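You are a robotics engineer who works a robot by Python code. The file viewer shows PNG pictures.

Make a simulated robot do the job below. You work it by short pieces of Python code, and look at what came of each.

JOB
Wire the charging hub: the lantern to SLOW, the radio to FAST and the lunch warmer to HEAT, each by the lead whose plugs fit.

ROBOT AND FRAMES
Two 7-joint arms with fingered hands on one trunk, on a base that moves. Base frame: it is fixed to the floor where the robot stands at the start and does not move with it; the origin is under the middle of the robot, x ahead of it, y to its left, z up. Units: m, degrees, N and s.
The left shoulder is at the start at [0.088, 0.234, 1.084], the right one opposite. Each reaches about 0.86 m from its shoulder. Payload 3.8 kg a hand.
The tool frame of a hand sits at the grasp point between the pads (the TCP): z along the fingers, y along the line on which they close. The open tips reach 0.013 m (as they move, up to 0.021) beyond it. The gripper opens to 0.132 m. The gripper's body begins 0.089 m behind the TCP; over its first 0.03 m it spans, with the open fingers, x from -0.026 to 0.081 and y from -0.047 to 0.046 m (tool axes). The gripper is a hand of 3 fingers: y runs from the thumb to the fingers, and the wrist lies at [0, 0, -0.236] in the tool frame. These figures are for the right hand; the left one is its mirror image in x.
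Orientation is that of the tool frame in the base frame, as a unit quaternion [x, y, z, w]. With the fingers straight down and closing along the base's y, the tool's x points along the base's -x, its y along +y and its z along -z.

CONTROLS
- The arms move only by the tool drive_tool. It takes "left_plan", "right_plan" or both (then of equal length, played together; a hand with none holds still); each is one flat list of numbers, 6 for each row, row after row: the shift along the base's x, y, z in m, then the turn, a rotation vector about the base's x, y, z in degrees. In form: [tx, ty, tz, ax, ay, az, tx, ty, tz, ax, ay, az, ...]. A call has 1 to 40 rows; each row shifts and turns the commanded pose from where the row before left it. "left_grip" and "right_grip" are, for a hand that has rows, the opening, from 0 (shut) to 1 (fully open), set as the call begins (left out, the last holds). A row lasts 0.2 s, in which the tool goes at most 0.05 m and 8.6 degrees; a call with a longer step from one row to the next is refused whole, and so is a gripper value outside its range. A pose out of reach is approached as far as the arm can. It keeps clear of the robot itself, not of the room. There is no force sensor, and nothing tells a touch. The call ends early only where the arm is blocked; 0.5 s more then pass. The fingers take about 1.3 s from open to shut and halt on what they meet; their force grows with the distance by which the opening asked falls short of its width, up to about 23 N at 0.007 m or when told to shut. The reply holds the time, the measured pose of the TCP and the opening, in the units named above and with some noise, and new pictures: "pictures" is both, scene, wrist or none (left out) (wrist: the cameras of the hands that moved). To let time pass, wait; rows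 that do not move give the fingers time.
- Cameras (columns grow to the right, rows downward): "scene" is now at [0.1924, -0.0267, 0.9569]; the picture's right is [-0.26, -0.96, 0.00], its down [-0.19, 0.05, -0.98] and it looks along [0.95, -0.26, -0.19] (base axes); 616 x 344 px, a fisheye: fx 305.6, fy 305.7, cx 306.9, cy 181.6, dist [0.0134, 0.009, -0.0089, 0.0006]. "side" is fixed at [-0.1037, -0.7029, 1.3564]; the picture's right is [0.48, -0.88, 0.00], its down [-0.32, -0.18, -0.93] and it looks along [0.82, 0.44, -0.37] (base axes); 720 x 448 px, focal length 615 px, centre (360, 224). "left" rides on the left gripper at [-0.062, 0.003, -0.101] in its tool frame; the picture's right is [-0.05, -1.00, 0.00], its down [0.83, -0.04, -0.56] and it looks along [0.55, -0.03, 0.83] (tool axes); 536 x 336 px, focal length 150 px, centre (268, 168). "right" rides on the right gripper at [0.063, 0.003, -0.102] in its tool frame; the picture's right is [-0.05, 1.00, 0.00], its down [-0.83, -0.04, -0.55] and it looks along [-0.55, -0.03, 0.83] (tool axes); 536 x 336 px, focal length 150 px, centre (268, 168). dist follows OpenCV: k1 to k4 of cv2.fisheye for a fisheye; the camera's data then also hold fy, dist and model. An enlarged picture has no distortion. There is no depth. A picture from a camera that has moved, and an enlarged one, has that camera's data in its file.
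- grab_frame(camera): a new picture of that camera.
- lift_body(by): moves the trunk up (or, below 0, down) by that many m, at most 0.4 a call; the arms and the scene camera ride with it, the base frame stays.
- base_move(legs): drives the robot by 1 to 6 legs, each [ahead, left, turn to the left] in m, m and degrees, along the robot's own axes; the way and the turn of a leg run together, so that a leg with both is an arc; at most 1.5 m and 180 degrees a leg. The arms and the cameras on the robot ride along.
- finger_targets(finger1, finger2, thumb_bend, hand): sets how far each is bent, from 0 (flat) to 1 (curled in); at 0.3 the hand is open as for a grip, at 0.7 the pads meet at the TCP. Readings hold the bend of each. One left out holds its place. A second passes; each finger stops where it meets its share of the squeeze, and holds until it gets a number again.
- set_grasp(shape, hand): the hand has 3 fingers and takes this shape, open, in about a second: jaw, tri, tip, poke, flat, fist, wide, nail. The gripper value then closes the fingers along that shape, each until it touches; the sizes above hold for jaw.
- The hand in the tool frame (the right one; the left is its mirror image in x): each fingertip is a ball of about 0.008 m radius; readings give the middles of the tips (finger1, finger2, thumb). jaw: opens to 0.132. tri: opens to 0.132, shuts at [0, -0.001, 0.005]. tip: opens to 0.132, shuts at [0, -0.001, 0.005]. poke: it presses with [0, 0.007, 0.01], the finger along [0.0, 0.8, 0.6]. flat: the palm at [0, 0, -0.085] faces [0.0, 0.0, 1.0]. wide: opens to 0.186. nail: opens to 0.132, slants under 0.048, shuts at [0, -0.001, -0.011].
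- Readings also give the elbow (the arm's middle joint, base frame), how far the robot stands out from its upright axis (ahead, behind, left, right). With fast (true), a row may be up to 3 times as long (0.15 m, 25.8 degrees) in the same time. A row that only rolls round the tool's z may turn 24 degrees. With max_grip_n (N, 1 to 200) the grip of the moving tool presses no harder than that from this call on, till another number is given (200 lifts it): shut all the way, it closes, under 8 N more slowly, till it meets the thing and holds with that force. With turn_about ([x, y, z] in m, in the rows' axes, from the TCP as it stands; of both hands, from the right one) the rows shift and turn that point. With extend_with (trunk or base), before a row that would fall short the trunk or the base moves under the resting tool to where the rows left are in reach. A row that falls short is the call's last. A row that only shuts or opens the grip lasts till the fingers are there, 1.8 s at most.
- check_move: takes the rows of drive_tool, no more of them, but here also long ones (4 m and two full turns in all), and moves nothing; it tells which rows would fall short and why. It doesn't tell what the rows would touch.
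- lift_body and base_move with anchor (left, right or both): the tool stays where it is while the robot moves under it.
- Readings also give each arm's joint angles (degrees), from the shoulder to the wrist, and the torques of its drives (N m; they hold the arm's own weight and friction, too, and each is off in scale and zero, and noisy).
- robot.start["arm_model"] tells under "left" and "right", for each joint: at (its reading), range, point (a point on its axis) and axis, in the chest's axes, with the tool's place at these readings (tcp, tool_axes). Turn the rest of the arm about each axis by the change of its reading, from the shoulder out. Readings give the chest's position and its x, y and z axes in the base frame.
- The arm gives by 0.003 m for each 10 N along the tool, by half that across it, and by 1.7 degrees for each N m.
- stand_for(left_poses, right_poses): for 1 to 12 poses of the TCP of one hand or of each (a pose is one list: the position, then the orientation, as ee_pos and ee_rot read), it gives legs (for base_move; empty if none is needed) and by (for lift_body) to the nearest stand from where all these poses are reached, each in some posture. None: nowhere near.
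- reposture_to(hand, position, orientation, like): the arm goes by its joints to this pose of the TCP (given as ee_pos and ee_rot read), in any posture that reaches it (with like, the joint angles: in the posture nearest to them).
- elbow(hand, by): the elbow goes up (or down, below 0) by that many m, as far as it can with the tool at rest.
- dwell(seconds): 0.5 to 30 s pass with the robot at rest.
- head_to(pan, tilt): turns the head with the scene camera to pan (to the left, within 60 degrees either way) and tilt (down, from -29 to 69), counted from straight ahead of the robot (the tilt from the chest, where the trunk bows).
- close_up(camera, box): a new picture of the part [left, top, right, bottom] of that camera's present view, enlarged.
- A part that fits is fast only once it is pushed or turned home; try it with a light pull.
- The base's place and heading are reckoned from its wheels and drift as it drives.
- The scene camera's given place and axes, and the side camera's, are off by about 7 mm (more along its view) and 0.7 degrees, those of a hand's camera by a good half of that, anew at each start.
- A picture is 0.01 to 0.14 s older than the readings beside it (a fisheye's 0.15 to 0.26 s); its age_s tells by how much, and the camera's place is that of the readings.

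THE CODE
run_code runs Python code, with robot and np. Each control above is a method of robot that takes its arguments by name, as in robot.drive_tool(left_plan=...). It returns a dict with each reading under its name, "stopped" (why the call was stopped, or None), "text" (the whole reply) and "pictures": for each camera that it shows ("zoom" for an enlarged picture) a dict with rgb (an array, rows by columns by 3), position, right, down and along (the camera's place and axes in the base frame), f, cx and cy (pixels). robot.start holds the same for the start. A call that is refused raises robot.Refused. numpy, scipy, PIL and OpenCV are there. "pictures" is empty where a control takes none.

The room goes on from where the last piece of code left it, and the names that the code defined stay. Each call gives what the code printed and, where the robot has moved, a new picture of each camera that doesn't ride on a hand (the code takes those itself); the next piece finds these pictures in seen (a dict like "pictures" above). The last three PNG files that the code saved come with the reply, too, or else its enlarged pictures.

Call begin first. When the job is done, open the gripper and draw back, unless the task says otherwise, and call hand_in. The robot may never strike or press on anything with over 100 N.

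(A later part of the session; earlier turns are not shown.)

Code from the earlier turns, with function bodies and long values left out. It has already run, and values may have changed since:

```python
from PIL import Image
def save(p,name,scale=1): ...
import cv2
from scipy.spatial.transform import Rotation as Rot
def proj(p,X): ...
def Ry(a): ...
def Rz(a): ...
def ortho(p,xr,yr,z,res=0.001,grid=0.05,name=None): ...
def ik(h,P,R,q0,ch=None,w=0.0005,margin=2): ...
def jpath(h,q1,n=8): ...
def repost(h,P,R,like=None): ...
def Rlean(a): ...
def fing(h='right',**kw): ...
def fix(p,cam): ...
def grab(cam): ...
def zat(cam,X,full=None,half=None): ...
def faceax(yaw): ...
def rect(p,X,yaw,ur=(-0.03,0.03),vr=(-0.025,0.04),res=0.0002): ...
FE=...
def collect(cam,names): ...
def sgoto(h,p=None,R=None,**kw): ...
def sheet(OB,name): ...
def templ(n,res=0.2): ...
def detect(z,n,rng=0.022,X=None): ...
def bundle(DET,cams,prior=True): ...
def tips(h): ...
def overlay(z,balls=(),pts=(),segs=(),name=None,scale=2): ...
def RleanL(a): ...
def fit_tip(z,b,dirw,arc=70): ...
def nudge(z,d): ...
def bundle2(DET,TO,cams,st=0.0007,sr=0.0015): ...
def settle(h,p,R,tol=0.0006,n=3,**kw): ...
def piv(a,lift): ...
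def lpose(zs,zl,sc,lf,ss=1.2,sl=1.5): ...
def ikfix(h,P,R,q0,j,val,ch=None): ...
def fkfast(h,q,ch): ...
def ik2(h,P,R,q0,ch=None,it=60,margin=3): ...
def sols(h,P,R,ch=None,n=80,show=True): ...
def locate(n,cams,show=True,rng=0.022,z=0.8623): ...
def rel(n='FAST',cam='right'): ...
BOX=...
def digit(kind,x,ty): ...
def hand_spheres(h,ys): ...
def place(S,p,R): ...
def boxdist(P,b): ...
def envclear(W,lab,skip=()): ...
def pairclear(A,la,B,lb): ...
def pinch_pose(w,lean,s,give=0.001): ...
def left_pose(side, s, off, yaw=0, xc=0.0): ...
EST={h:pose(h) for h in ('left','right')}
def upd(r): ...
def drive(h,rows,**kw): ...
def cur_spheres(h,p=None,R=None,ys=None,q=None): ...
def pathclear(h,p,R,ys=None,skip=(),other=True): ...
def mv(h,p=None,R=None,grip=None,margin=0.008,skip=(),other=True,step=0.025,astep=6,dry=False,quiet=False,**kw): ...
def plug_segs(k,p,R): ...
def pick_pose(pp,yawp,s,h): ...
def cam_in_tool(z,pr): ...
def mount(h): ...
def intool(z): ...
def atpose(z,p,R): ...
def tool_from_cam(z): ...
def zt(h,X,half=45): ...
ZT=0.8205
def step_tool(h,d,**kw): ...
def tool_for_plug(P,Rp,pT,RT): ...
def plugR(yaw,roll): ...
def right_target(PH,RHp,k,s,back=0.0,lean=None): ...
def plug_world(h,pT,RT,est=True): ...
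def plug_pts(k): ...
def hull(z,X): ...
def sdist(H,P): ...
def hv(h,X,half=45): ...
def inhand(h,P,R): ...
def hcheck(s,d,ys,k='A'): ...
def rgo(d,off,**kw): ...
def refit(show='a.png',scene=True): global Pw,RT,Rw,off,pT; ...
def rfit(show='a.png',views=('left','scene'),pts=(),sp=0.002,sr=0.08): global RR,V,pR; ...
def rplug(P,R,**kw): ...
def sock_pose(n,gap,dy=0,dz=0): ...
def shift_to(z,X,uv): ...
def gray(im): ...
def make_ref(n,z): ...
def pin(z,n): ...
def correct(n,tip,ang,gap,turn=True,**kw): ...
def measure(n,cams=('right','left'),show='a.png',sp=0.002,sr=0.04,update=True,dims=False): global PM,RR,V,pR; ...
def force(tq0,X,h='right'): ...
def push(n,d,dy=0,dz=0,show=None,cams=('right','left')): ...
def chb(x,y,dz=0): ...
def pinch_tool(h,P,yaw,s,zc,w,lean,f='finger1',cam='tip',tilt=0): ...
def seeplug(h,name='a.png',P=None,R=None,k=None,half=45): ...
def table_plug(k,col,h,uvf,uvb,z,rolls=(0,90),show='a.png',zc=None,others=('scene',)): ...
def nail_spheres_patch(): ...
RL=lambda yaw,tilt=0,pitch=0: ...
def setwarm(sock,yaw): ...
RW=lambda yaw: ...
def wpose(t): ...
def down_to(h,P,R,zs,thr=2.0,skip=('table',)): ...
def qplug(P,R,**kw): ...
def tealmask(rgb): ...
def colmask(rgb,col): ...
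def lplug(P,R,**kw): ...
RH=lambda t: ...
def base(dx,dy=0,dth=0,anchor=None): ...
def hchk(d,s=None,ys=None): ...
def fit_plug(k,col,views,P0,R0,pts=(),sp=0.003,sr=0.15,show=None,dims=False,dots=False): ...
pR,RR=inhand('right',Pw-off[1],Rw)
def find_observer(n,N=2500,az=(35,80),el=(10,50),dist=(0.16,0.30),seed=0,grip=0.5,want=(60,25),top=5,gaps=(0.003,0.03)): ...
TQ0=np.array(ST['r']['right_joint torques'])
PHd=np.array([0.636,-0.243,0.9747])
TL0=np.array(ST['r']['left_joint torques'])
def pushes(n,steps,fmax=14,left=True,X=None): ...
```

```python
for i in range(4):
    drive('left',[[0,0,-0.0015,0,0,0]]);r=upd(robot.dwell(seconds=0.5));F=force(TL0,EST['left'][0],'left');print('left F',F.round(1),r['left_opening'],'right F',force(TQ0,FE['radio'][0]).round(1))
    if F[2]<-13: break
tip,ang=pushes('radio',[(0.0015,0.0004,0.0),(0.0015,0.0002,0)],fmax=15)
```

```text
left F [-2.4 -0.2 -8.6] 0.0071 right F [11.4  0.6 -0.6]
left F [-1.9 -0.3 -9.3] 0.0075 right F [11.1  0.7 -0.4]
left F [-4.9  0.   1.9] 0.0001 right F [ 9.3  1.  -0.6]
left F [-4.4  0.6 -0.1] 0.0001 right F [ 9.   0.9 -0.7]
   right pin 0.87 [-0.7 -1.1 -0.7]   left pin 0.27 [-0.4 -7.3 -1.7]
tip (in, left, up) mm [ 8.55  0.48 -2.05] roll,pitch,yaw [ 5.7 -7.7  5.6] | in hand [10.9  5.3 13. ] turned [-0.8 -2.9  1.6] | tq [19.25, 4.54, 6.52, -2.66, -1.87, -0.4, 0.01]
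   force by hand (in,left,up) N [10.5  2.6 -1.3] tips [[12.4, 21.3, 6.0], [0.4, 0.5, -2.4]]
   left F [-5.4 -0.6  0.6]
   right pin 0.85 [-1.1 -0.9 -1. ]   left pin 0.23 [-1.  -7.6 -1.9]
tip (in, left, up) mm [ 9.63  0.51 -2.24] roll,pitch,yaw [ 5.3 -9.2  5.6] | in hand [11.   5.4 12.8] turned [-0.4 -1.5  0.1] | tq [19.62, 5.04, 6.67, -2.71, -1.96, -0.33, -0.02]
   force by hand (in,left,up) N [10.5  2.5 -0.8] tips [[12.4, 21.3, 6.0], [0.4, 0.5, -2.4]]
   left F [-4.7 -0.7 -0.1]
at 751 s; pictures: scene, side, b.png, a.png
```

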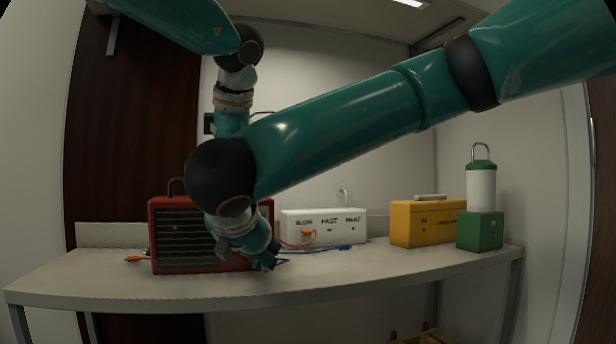

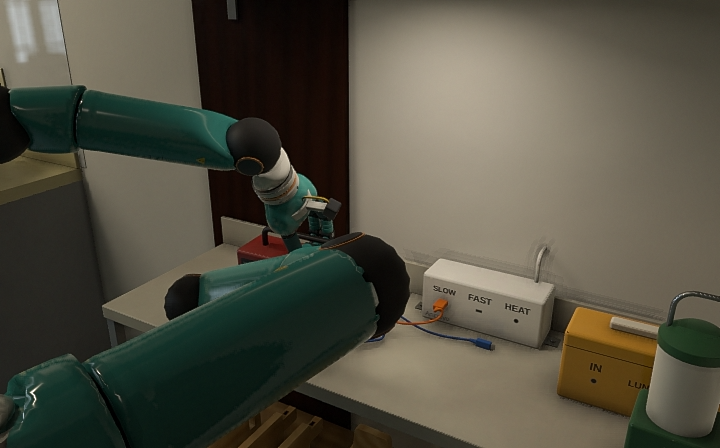

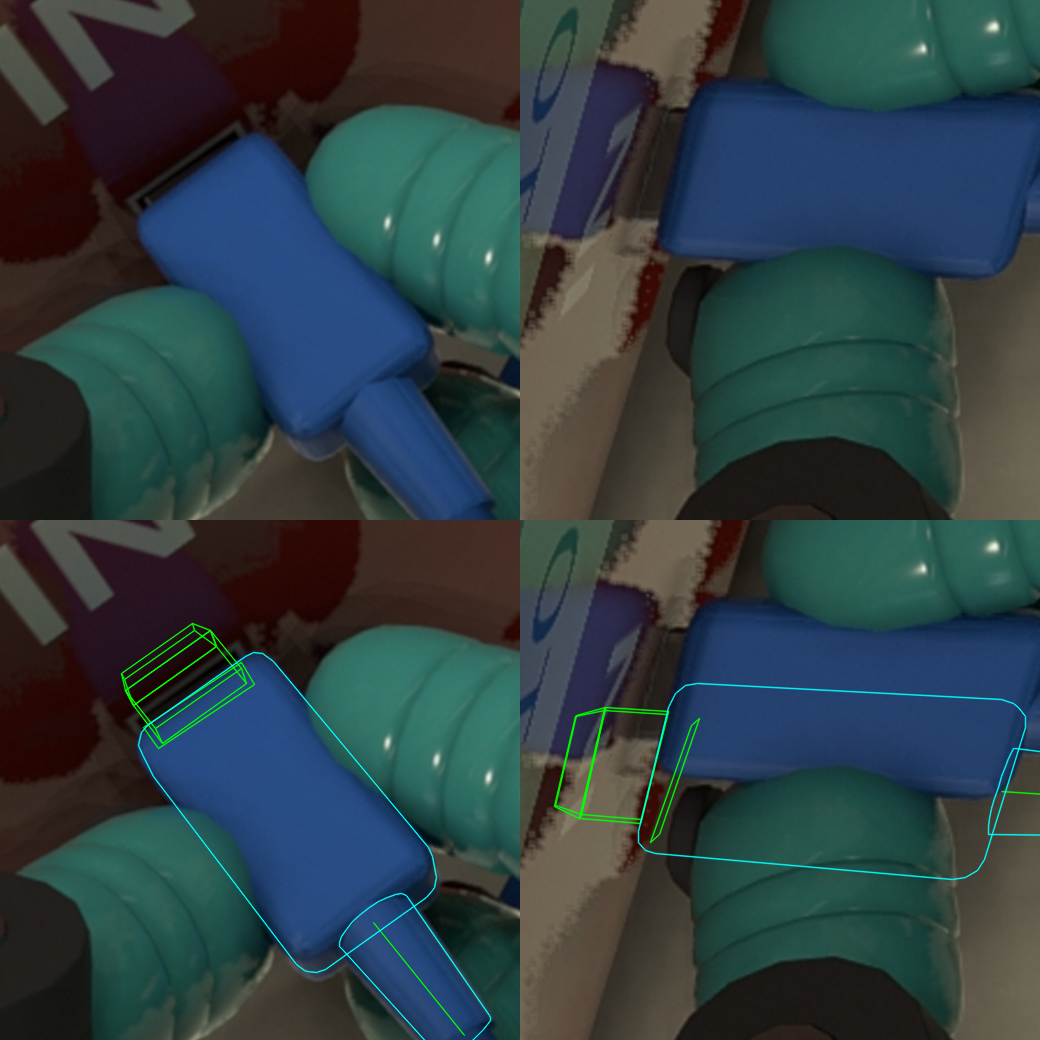

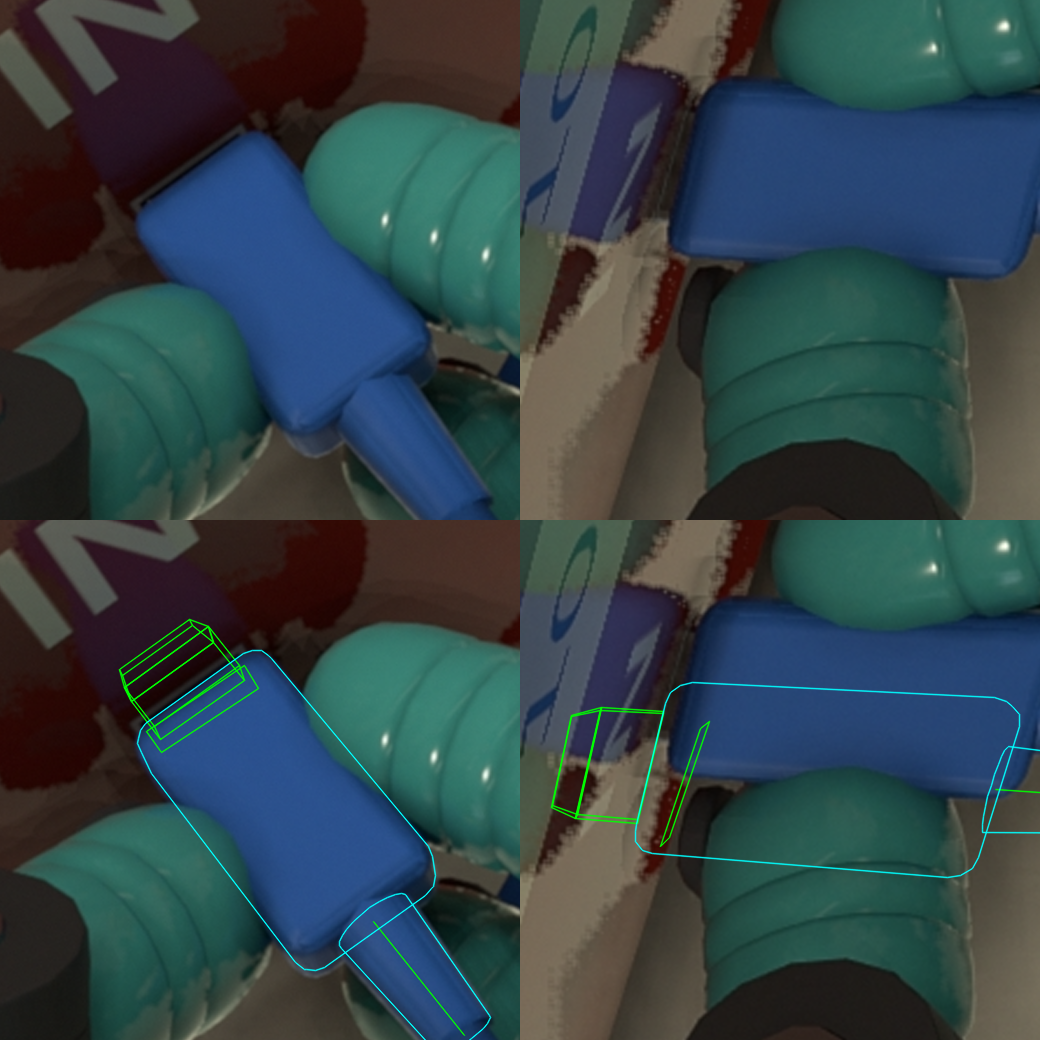

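```python
pR,RR=np.array([0.0127,0.0053,0.0090]),RR*Rot.from_rotvec([1.2,4.4,-1.7],degrees=True)
save(grab('left'),'c.png',2)
for i in range(8):
    drive('left',[[0,0,-0.0015,0,0,0]]);r=upd(robot.dwell(seconds=0.5));F=force(TL0,EST['left'][0],'left');print(r['left_ee_pos'],'left F',F.round(1),r['left_opening'],'right F',force(TQ0,FE['radio'][0]).round(1))
    if F[2]<-11: break
def look(n,name='a.png',cams=('left','right')):
    ims=[]
    for c in cams:
        z=hv(c,FE[n][0]+[-0.008,0,0],45);uv=proj(z,FE[n][0]+[-0.008,0,0]);im=cv2.resize(np.ascontiguousarray(z['rgb']),None,fx=2.5,fy=2.5,interpolation=cv2.INTER_CUBIC)
        x0=int(np.clip(uv[0]*2.5-300,0,im.shape[1]-600));y0=int(np.clip(uv[1]*2.5-300,0,im.shape[0]-600));ims.append(im[y0:y0+600,x0:x0+600])
    Image.fromarray((255*(np.hstack(ims)/255.)**0.7).astype(np.uint8)).save(name)
look('radio');save(grab('left'),'b.png',2)
```

```text
[0.6364, -0.2427, 0.9639] left F [-4.8 -0.6 -1. ] 0.0001 right F [ 9.6  2.  -0.7]
[0.6349, -0.2421, 0.9616] left F [-5.2 -0.1 -0.6] 0.0001 right F [ 9.5  1.9 -0.7]
[0.6364, -0.2406, 0.9592] left F [-4.9 -0.3 -0.4] 0.0001 right F [ 9.   1.9 -0.6]
[0.6368, -0.2423, 0.9592] left F [-4.4 -0.7 -1.6] 0.0001 right F [ 8.6  1.9 -0.6]
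[0.6365, -0.2425, 0.9573] left F [-4.8 -0.5 -1.3] 0.0001 right F [ 8.2  1.9 -0.7]
[0.6356, -0.2428, 0.9576] left F [-4.8 -0.5 -2.7] 0.0001 right F [ 8.3  1.8 -0.6]
[0.6366, -0.2422, 0.9565] left F [-5.6 -0.5 -4.7] 0.0001 right F [ 8.3  1.2 -0.8]
[0.6368, -0.2421, 0.956] left F [-5.2 -0.2 -5.9] 0.0001 right F [ 8.2  1.3 -1. ]
at 759 s; pictures: scene, side, c.png, a.png, b.png
```

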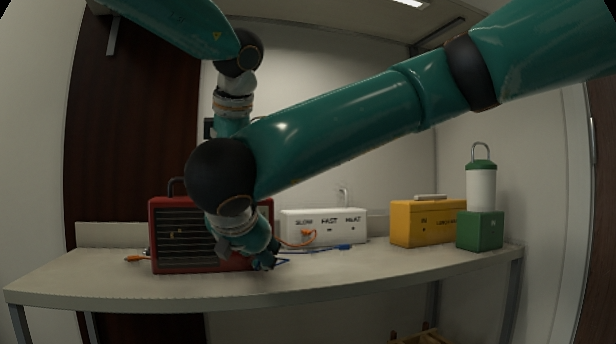

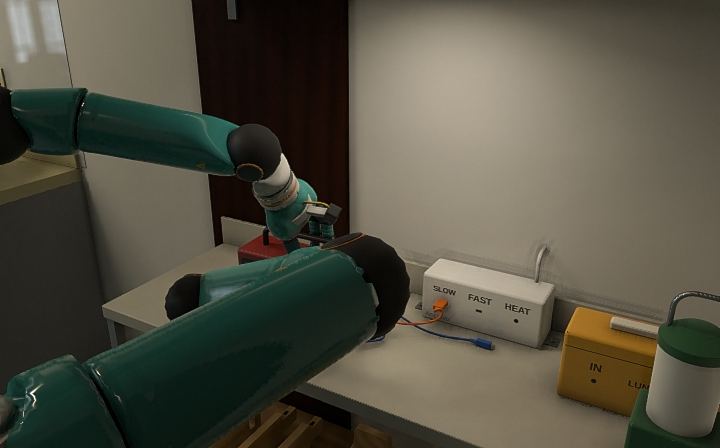

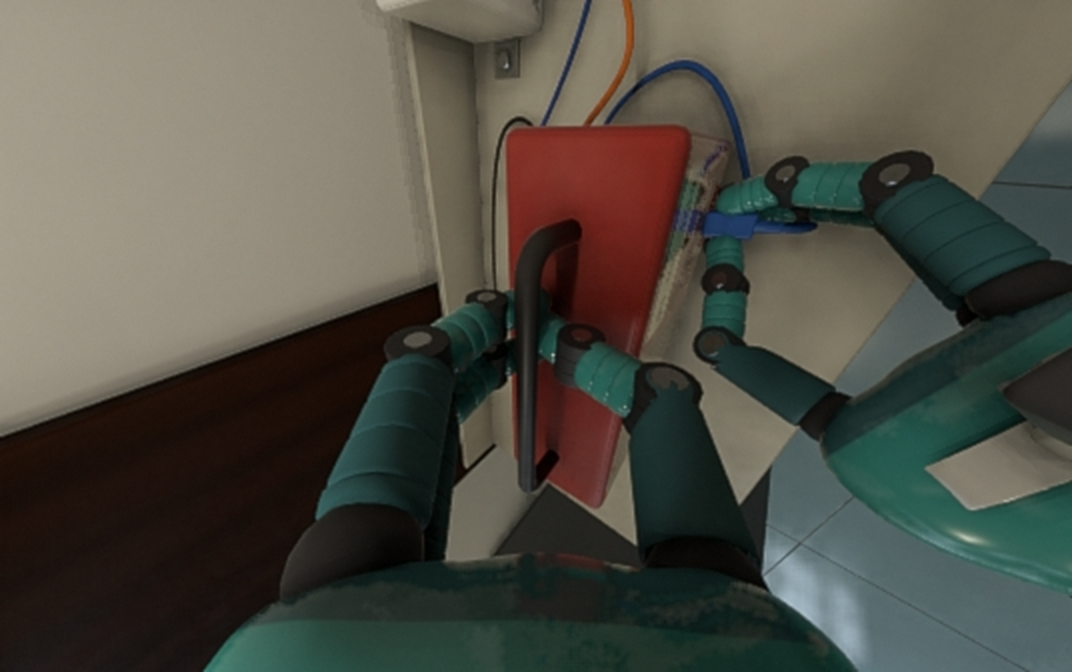

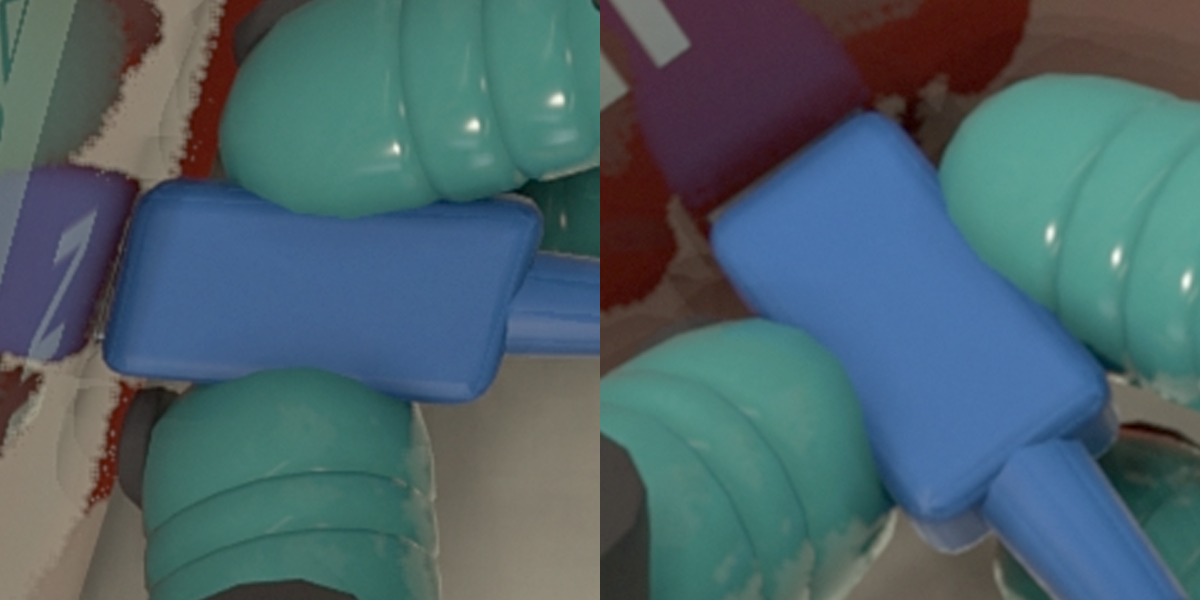

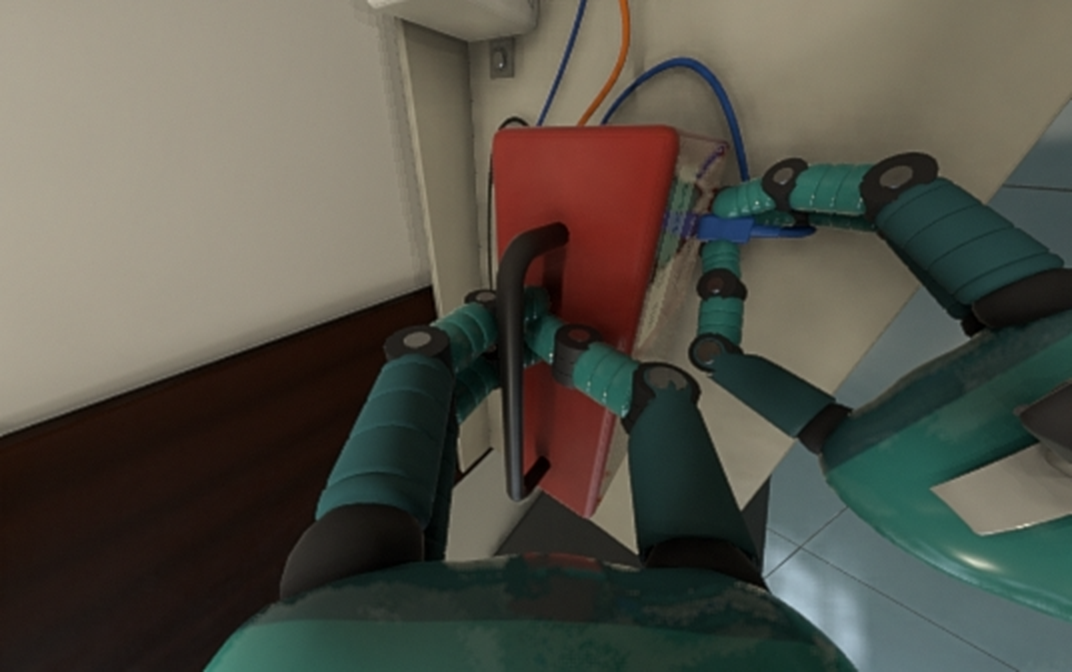

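```python
def pushF(n,d,dy=0,dz=0):
    Rs=Rz(FE[n][1]);drive('right',[list(Rs.apply([d/2,dy/2,dz/2]))+[0,0,0]]*2);r=upd(robot.dwell(seconds=0.5))
    F=Rs.inv().apply(force(TQ0,FE[n][0]));print('d',d,'F',F.round(1),'left',force(TL0,EST['left'][0],'left').round(1),'tips',(np.array(r['right_fingertips'])*1000).round(1)[[0,2]].tolist());return F
drive('left',[[0,0,-0.002,0,0,0]])
for i in range(3):
    F=pushF('radio',0.0015)
    if F[0]>12: break
look('radio','b.png')
for i in range(9):
    F=pushF('radio',-0.002,-0.0004 if i<4 else 0)
    if F[0]<-3.2: break
look('radio')
```

```text
d 0.0015 F [ 9.7  1.1 -1. ] left [-5.7  0.1 -8.6] tips [[12.4, 21.3, 6.0], [0.4, 0.5, -2.4]]
d 0.0015 F [11.2  2.2 -1.1] left [-6.8  0.  -7.2] tips [[12.4, 21.3, 6.0], [-0.3, 2.1, -2.0]]
d 0.0015 F [12.8  1.8 -1.4] left [-6.8  0.1 -7.5] tips [[12.4, 21.3, 6.0], [-0.3, 2.1, -2.0]]
d -0.002 F [ 9.1  1.7 -0.4] left [-6.1 -0.3 -7.9] tips [[12.4, 21.3, 6.0], [-0.3, 2.1, -2.0]]
d -0.002 F [ 6.1  0.7 -0.6] left [-4.9 -0.4 -9. ] tips [[12.4, 21.3, 6.0], [-0.3, 2.1, -2.0]]
d -0.002 F [ 3.3 -0.6 -0.3] left [-4.8 -0.4 -8.3] tips [[12.4, 21.3, 6.0], [-0.7, 0.9, -0.9]]
d -0.002 F [-0.3 -1.6 -1.7] left [-3.6 -0.5 -8.9] tips [[11.8, 19.8, 7.4], [0.5, -0.4, -1.1]]
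d -0.002 F [-2.6 -1.3 -1. ] left [-3.4 -0.7 -9. ] tips [[11.9, 18.3, 7.0], [0.1, -0.8, -0.5]]
d -0.002 F [-6.2 -1.1 -0.6] left [-2.4 -0.8 -9. ] tips [[11.9, 18.3, 7.0], [0.1, -0.8, -0.5]]
at 770 s; pictures: scene, side, b.png, a.png
```

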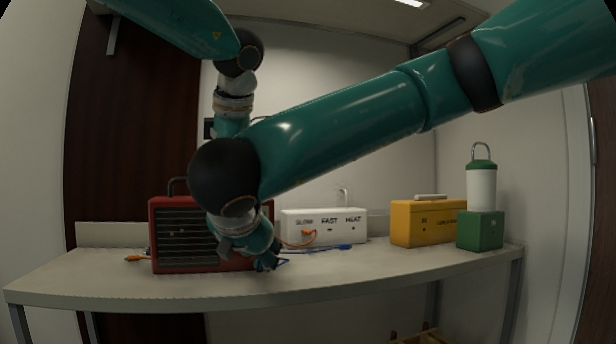

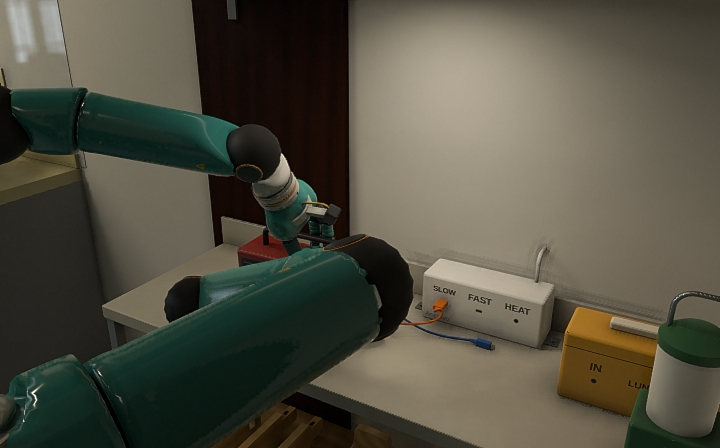

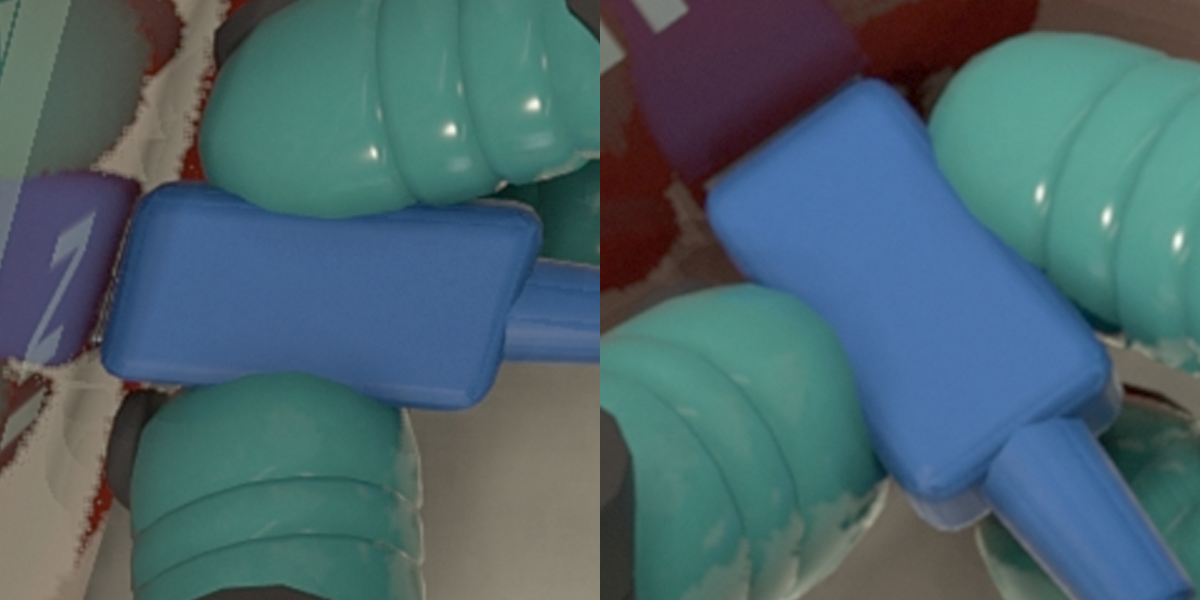

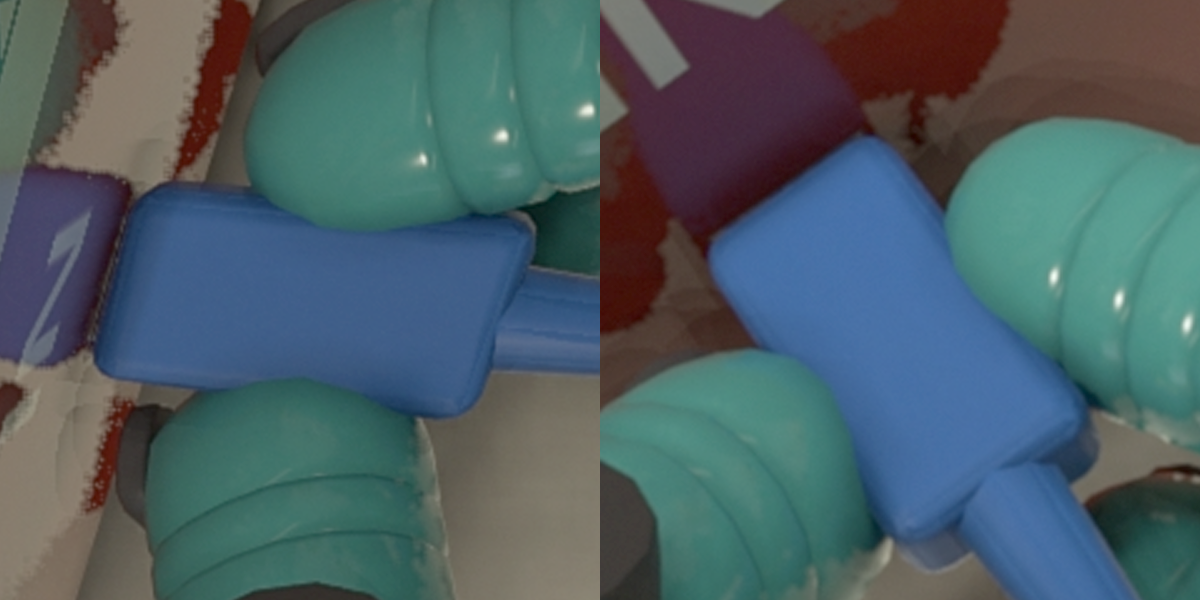

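```python
pushF('radio',0.002)
fing(finger1=0.585,thumb_bend=0.71)
drive('right',[[-0.004,0.001,0.0005,0,0,0]]*2)
fing(finger1=0.57,thumb_bend=0.62);upd(robot.dwell(seconds=0.5))
S0=FE['radio'][0]+[-0.03,0,0]
save(hv('right',S0,70),'a.png',1.5); save(hv('left',S0,60),'b.png',1.5)
print({k:(round(v[0]*1000),v[1]) for k,v in pathclear('right',*EST['right']).items() if v[0]<0.04})
```

```text
d 0.002 F [-1.6 -0.5 -0.4] left [-3.2 -0.5 -9.1] tips [[11.9, 18.3, 7.0], [0.1, -0.8, -0.5]]
right bend [0.58, 0.6, 0.71] tips [[12.1, 27.2, 6.8], [-12.2, 25.4, 6.1], [-0.3, -5.2, 0.9]]
right bend [0.56, 0.6, 0.61] tips [[11.8, 30.6, 6.1], [-12.2, 25.4, 6.1], [0.5, -21.9, 4.1]]
{'table': (11, 'f2'), 'radio': (-3, 'th'), 'rhandle': (27, 'th'), 'other': (39, 'cam/body')}
at 774 s; pictures: scene, side, a.png, b.png
```

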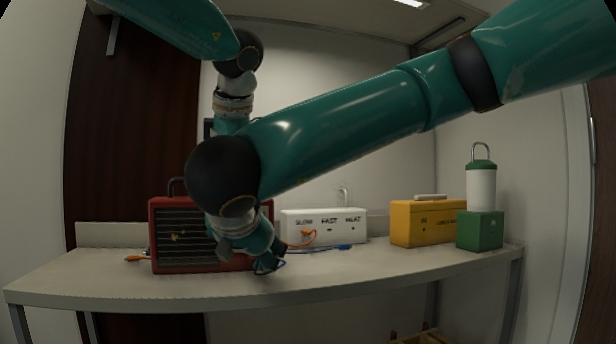

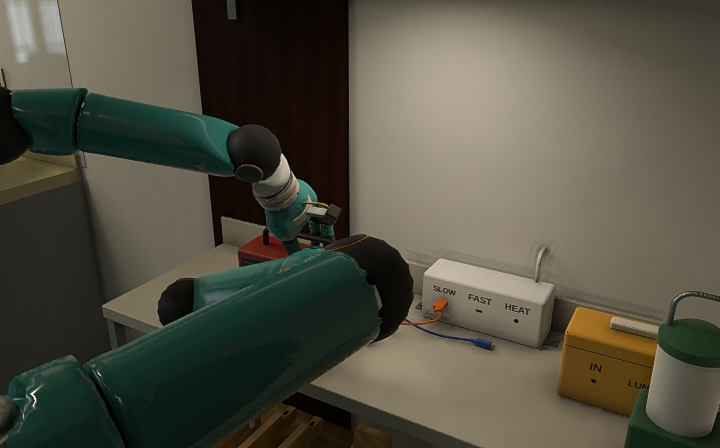

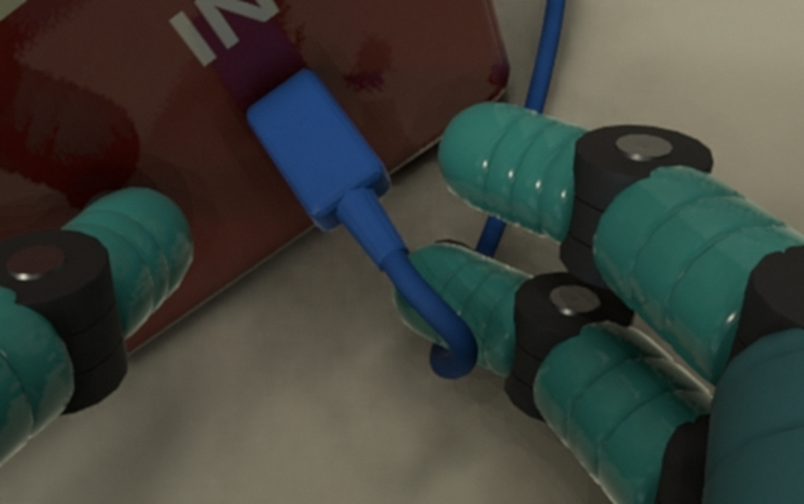

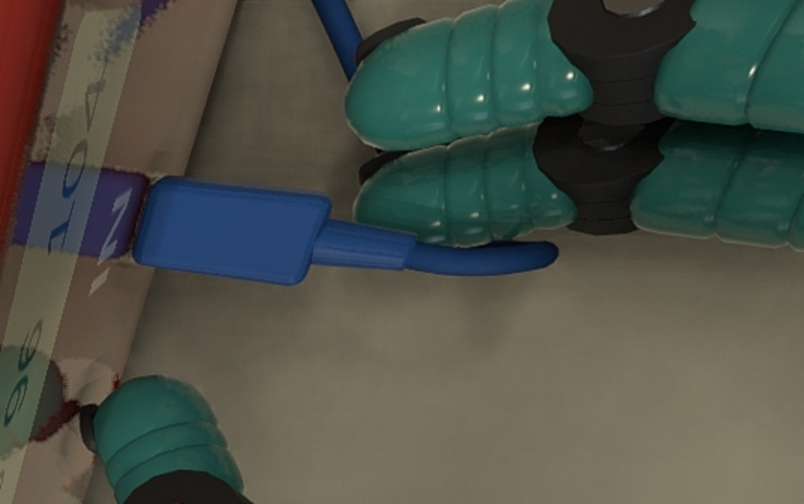

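```python
p,R=EST['right']
mv('right',p+[-0.004,-0.009,0.003],margin=-0.005,step=0.005)
p,R=EST['right'];mv('right',p+[-0.016,-0.003,0.04],margin=-0.002,step=0.01)
p,R=EST['right'];mv('right',p+[-0.04,-0.05,0.03])
drive('left',[[0.0005,0,0.0025,0,0,0]]*3);r=upd(robot.dwell(seconds=0.5));print(r['left_ee_pos'],force(TL0,EST['left'][0],'left').round(1))
save(hv('left',PHd,90),'b.png',1.5);save(grab('right'),'a.png',2)
```

```text
right [ 0.5751 -0.2724  0.8652] err [-1.2 -0.7  1.1] [ 0.  -0.1  0.1] open 0.0396 q [115, 48, -98, 108, -152, 85, 48] {'table': (11, 'f2', 0.0), 'radio': (-3, 'th', 0.0)}
right [ 0.5589 -0.2735  0.9043] err [-1.1  1.4 -0.1] [ 0. -0.  0.] open 0.0396 q [119, 51, -97, 114, -148, 88, 47] {'table': (15, 'f2', 0.0), 'radio': (1, 'th', 0.0), 'other': (23, 'th/th', 1.0)}
right [ 0.5189 -0.3237  0.9351] err [-0.7  0.8  0.7] [ 0. -0.  0.] open 0.0396 q [122, 63, -97, 127, -146, 90, 47] {'radio': (18, 'th', 0.0), 'other': (24, 'th/th', 0.0)}
[0.6384, -0.2419, 0.9574] [-2.2 -0.5  0.8]
at 780 s; pictures: scene, side, b.png, a.png
```

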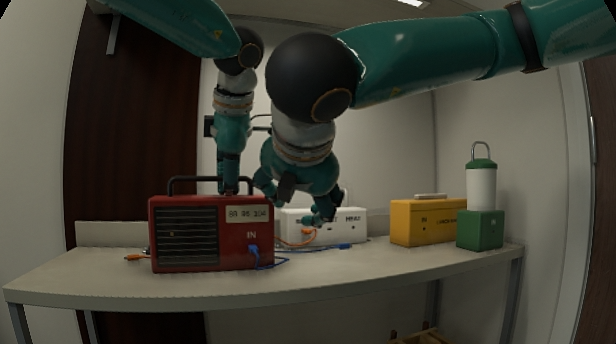

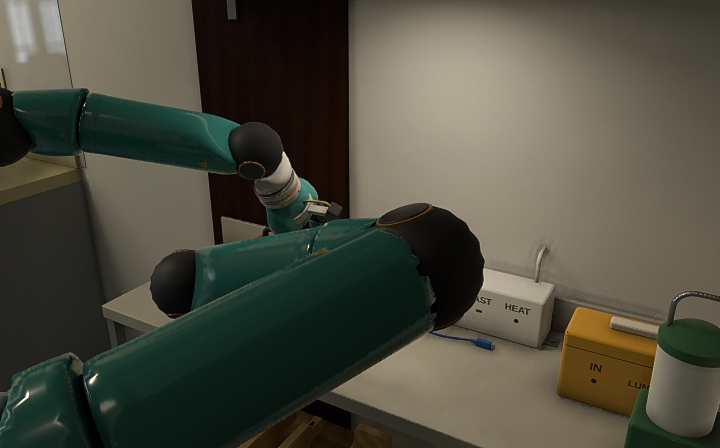

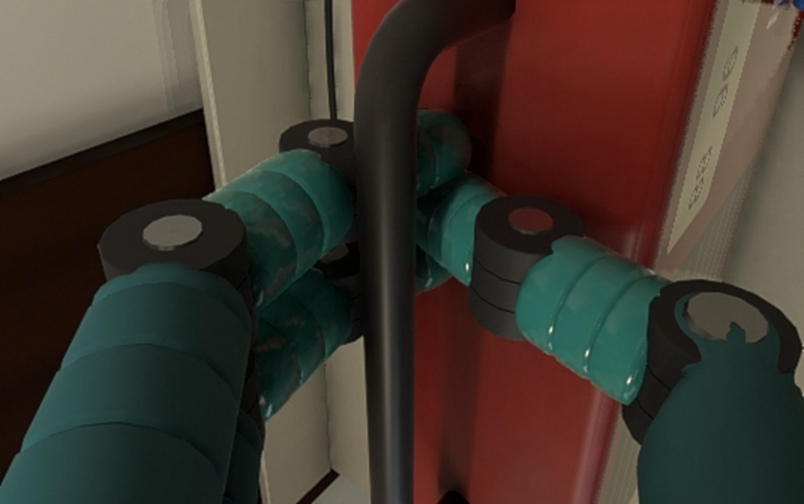

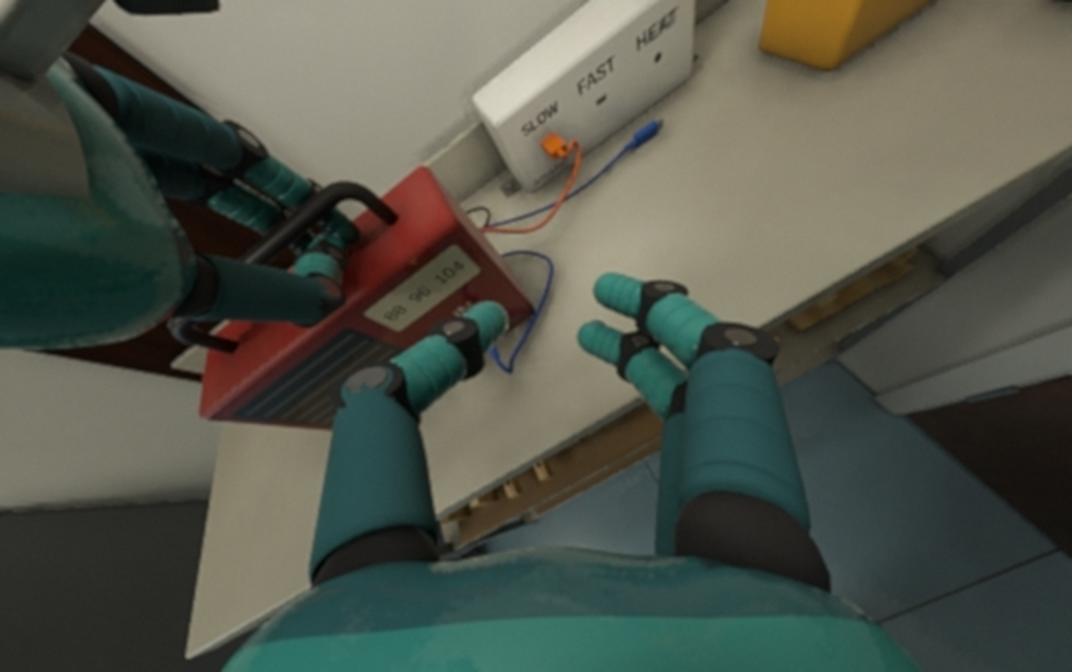

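```python
fing('left',finger1=0.55,finger2=0.55,thumb_bend=0.69);fing('left',finger1=0.55,finger2=0.55)
p,R=EST['left']
drive('left',[list(R.apply([0,-0.001,-0.005]))+[0,0,0]]*2);drive('left',[list(R.apply([0,-0.003,-0.006]))+[0,0,0]]*2);r=upd(robot.dwell(seconds=0.5));print(force(TL0,EST['left'][0],'left').round(1))
save(hv('left',PHd,90),'b.png',1.2)
drive('left',[list(R.apply([0,0,-0.012]))+[0,0,0]]*4);r=upd(robot.dwell(seconds=0.5))
zl=atpose(grab('left'),*EST['left']);save(zl,'a.png',2)
ortho(zl,(0.57,0.70),(-0.34,-0.08),0.947,res=0.0003,grid=0.02,name='c.png');
```

```text
left bend [0.59, 0.61, 0.69] tips [[-12.2, 25.6, 5.5], [12.1, 23.6, 4.9], [0.3, -10.8, 4.3]]
left bend [0.55, 0.55, 0.72] tips [[-11.8, 33.1, 6.5], [11.6, 32.6, 5.1], [0.5, -10.0, 3.5]]
[-0.7  0.1  0.8]
at 787 s; pictures: scene, side, b.png, a.png, c.png
```

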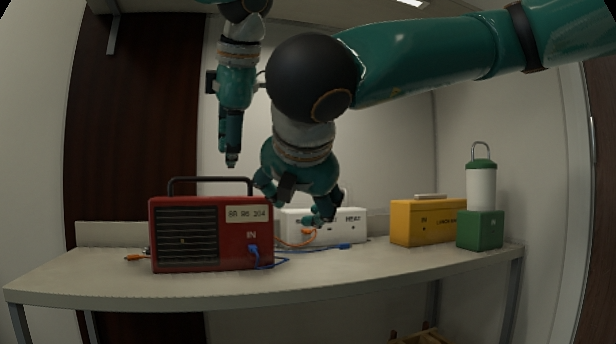

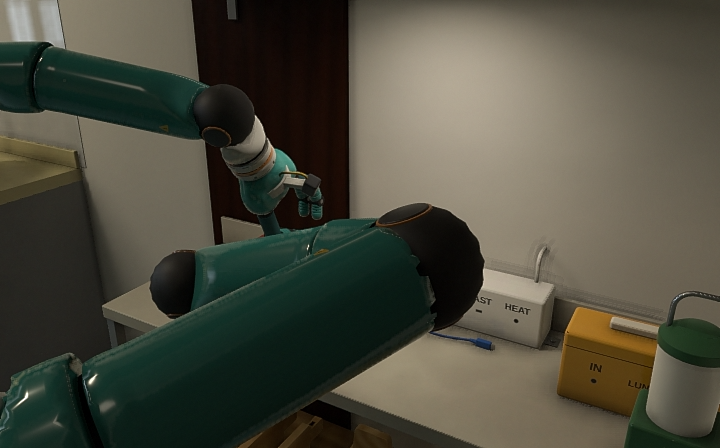

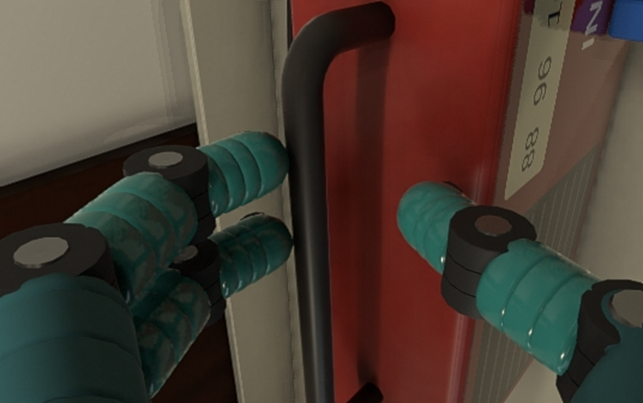

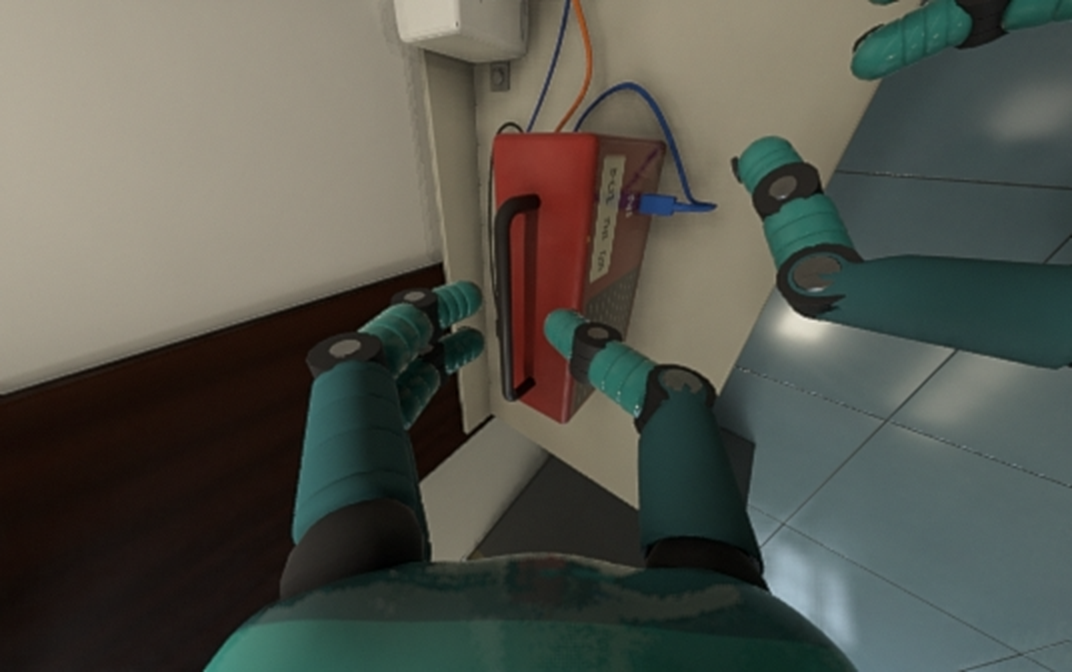

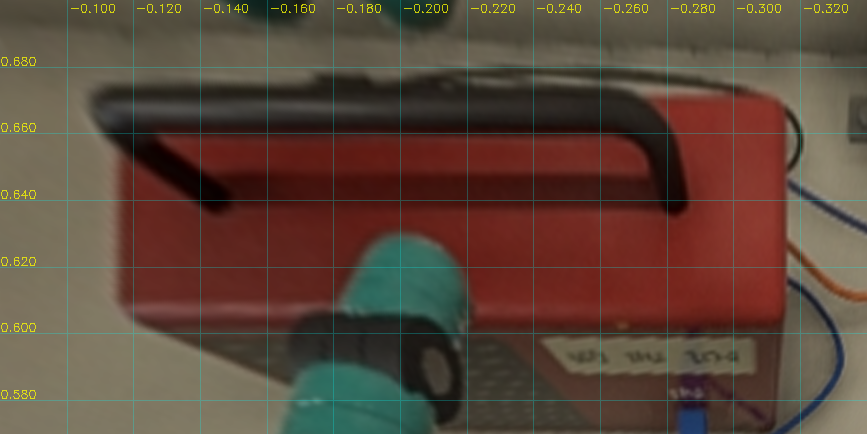

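```python
BOX['radio']=((0.640,-0.214),(0.037,0.103),-0.5,(0.821,0.947));BOX['rhandle']=((0.640,-0.214),(0.007,0.072),-0.5,(0.821,0.981))
BOX['bplug']=((0.578,-0.277),(0.026,0.007),-0.5,(0.835,0.867))
mv('left',[0.50,-0.14,1.08],Rz(-40)*RleanL(20),grip=0.2)
mv('right',[0.52,-0.46,0.99],Rz(-35)*Rlean(35),grip=0.2)
mv('right',[0.51,-0.48,0.99],Rz(-96)*Rlean(0))
base(0.14,-0.02)
mv('right',[0.665,-0.49,0.92],Rz(-96)*Rlean(0));upd(robot.dwell(seconds=0.5));upd(robot.head_to(pan=-25,tilt=0))
P0=np.array([0.700,-0.503,ZT+0.0063]);c=P0+[0,0.01,0]
Pw,Rw,off=fit_plug('C','blue',[(hv('right',c,45),0.0004),(zat('scene',c,half=26),0.0015)],P0,plugR(-96,90),show='a.png',sp=0.006,sr=0.1)
print(Pw,Rw.as_euler('ZYX',degrees=True).round(1),(np.array(off)*1000).round(1).tolist());save(grab('right'),'b.png',2)
print(locate('HEAT',['right','scene']),locate('FAST',['right','scene']))
```

```text
left [ 0.4998 -0.14    1.0792] err [-0.2  0.  -0.8] [ 0.2 -0.1 -0.1] open 0.0259 q [154, 52, -104, 83, -57, 70, -72] {}
right [ 0.5195 -0.4602  0.9909] err [-0.5 -0.2  0.9] [ 0.1  0.1 -0. ] open 0.0258 q [133, 78, -94, 109, -105, 87, 4] {}
right [ 0.5105 -0.4799  0.9898] err [ 0.5  0.1 -0.2] [ 0.1  0.4 -0.2] open 0.0258 q [128, 74, -89, 76, -72, 96, 36] {}
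base [0.0666, -0.1785, 0.2] [0.65, 0.28, 0.384, 0.513] L [0.6397, -0.1596, 1.0799] R [0.6497, -0.5009, 0.9889]
right [ 0.6639 -0.4897  0.9193] err [-1.1  0.3 -0.7] [-0.1  0.2 -0. ] open 0.0258 q [121, 72, -90, 76, -75, 88, 36] {}
[ 0.703  -0.5095  0.8261] [-93.    0.3  89.3] [[-0.1, -0.0, -0.0], [0.9, 0.9, 0.3]]
   HEAT right 0.99 [-2.2  2.3] [ 0.7341 -0.5368  0.8623]
   HEAT scene 0.98 [-2.3 -0.1] [ 0.7293 -0.5343  0.8623]
HEAT -> [ 0.7342 -0.537   0.8614] [0.39 0.39] shift [ 0.9  2.2 -0.1]
   FAST right 0.97 [-1.4  2. ] [ 0.7361 -0.4774  0.8623]
   FAST scene 0.97 [-2.3  0.1] [ 0.7316 -0.4749  0.8623]
FAST -> [ 0.7364 -0.4771  0.8614] [0.2 0.2] shift [0.8 2.1 0. ]
[ 0.7342 -0.537   0.8614] [ 0.7364 -0.4771  0.8614]
at 799 s; pictures: scene, side, a.png, b.png
```

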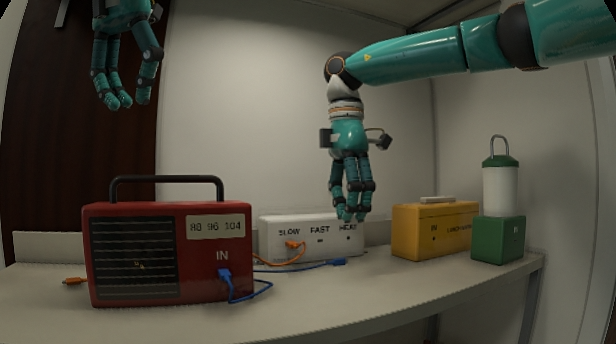

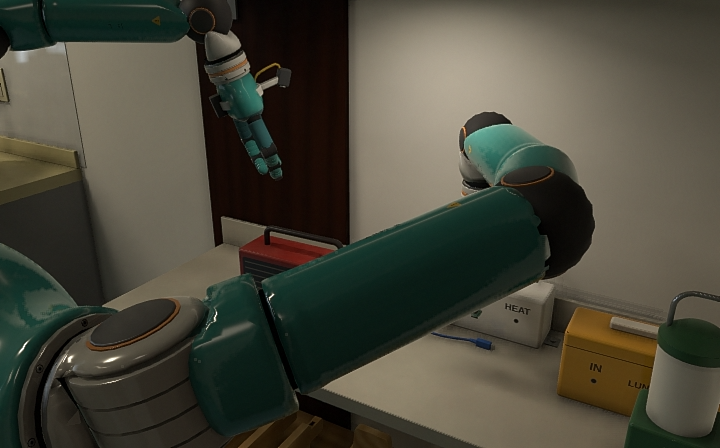

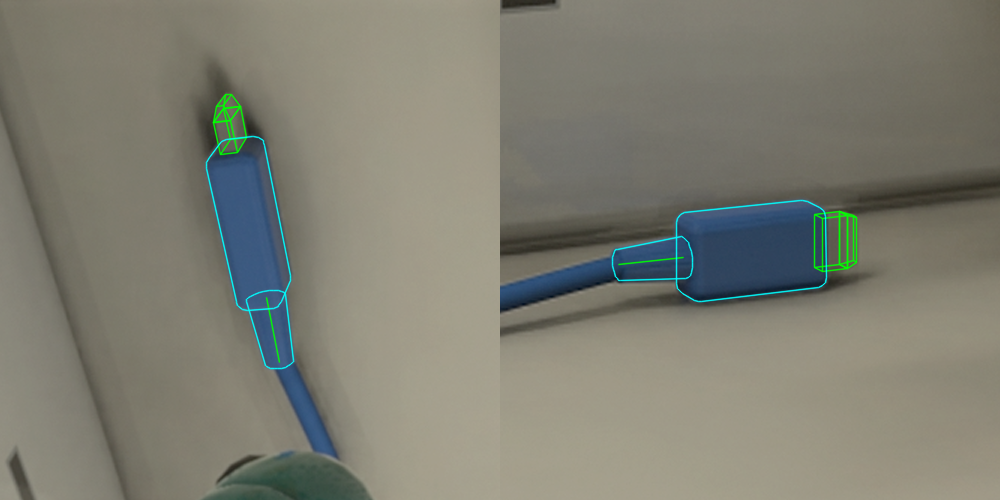

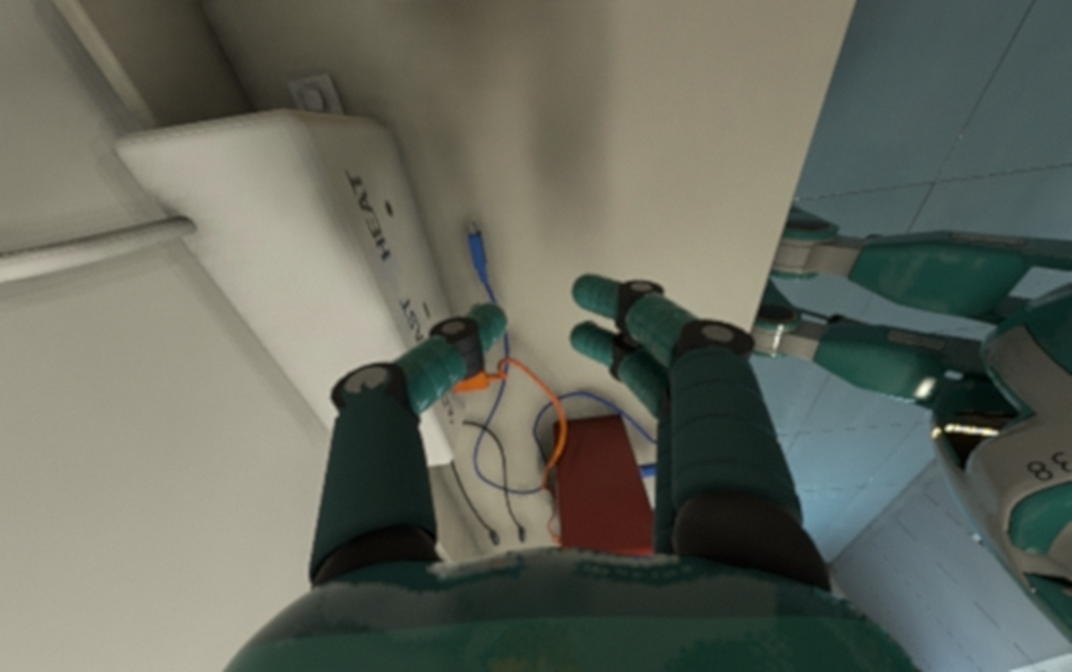

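```python
dsh=np.array([0.0008,0.0021,0])
for n in ('SLOW','FAST','HEAT'): FE[n][0]=FE[n][0]+dsh
BOX['hub']=((0.7691,-0.4783),(0.033,0.094),-2.15,(0.821,0.906));BOX['aplug']=((0.712,-0.421),(0.028,0.016),-2.15,(0.845,0.872))
Pw=np.array([0.7030,-0.5095,ZT+0.0063]);Rw=plugR(-93,90);Pc=Pw+Rw.apply([-0.0118,0,0])
mv('right',[0.655,-0.495,0.97],Rz(-10)*Rlean(0));mv('right',[0.655,-0.495,0.97],Rz(87)*Rlean(0))
r=fing(finger1=0.42,finger2=0.42,thumb_bend=0.55);r=fing(finger1=0.42,finger2=0.42,thumb_bend=0.55)
fy=np.mean([t[1] for t in r['right_fingertips'][:2]]);R_=Rz(87)*Rlean(0)
Pt=Pc+R_.apply([0,0.0140-fy,0]);Pt[2]=0.834;print(Pt,fy)
mv('right',Pt+[0,0,0.085],R_,margin=0.002);upd(robot.dwell(seconds=0.5))
print({k:(round(v[0]*1000),v[1]) for k,v in pathclear('right',Pt,R_).items() if v[0]<0.03})
mv('right',Pt+[0,0,0.025],R_,margin=0.001,step=0.012);upd(robot.dwell(seconds=0.5))
seeplug('right',half=70);save(zat('scene',Pc+[0,0,0.03],half=40),'b.png')
```

```text
right [ 0.6561 -0.4955  0.9694] err [ 1.1 -0.5 -0.6] [-0.1  0.  -0.1] open 0.0258 q [121, 73, -81, 77, -77, 96, -49] {}
right [ 0.6564 -0.4951  0.9682] err [ 1.4 -0.1 -1.8] [ 0.1 -0.1  0.1] open 0.0258 q [118, 72, -76, 76, -79, 98, -146] {}
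right bend [0.43, 0.43, 0.55] tips [[12.2, 53.0, 5.9], [-12.0, 53.1, 4.8], [0.3, -34.3, 4.2]]
right bend [0.42, 0.42, 0.55] tips [[11.5, 54.1, 5.7], [-11.6, 54.7, 4.9], [0.3, -34.3, 4.2]]
[ 0.6633 -0.4956  0.834 ] 0.054400000000000004
right [ 0.6645 -0.4949  0.9185] err [ 1.2  0.7 -0.5] [-0.1 -0.1 -0.2] open 0.0737 q [112, 71, -77, 77, -81, 92, -146] {'hub': (11, 'f2', 1.0)}
{'table': (0, 'f1'), 'hub': (3, 'f1')}
right [ 0.6636 -0.4943  0.8606] err [0.3 1.3 1.6] [-0.  -0.  -0.2] open 0.0737 q [106, 71, -78, 79, -83, 86, -145] {'hub': (3, 'f1', 0.5)}
at 811 s; pictures: scene, side, a.png, b.png
```

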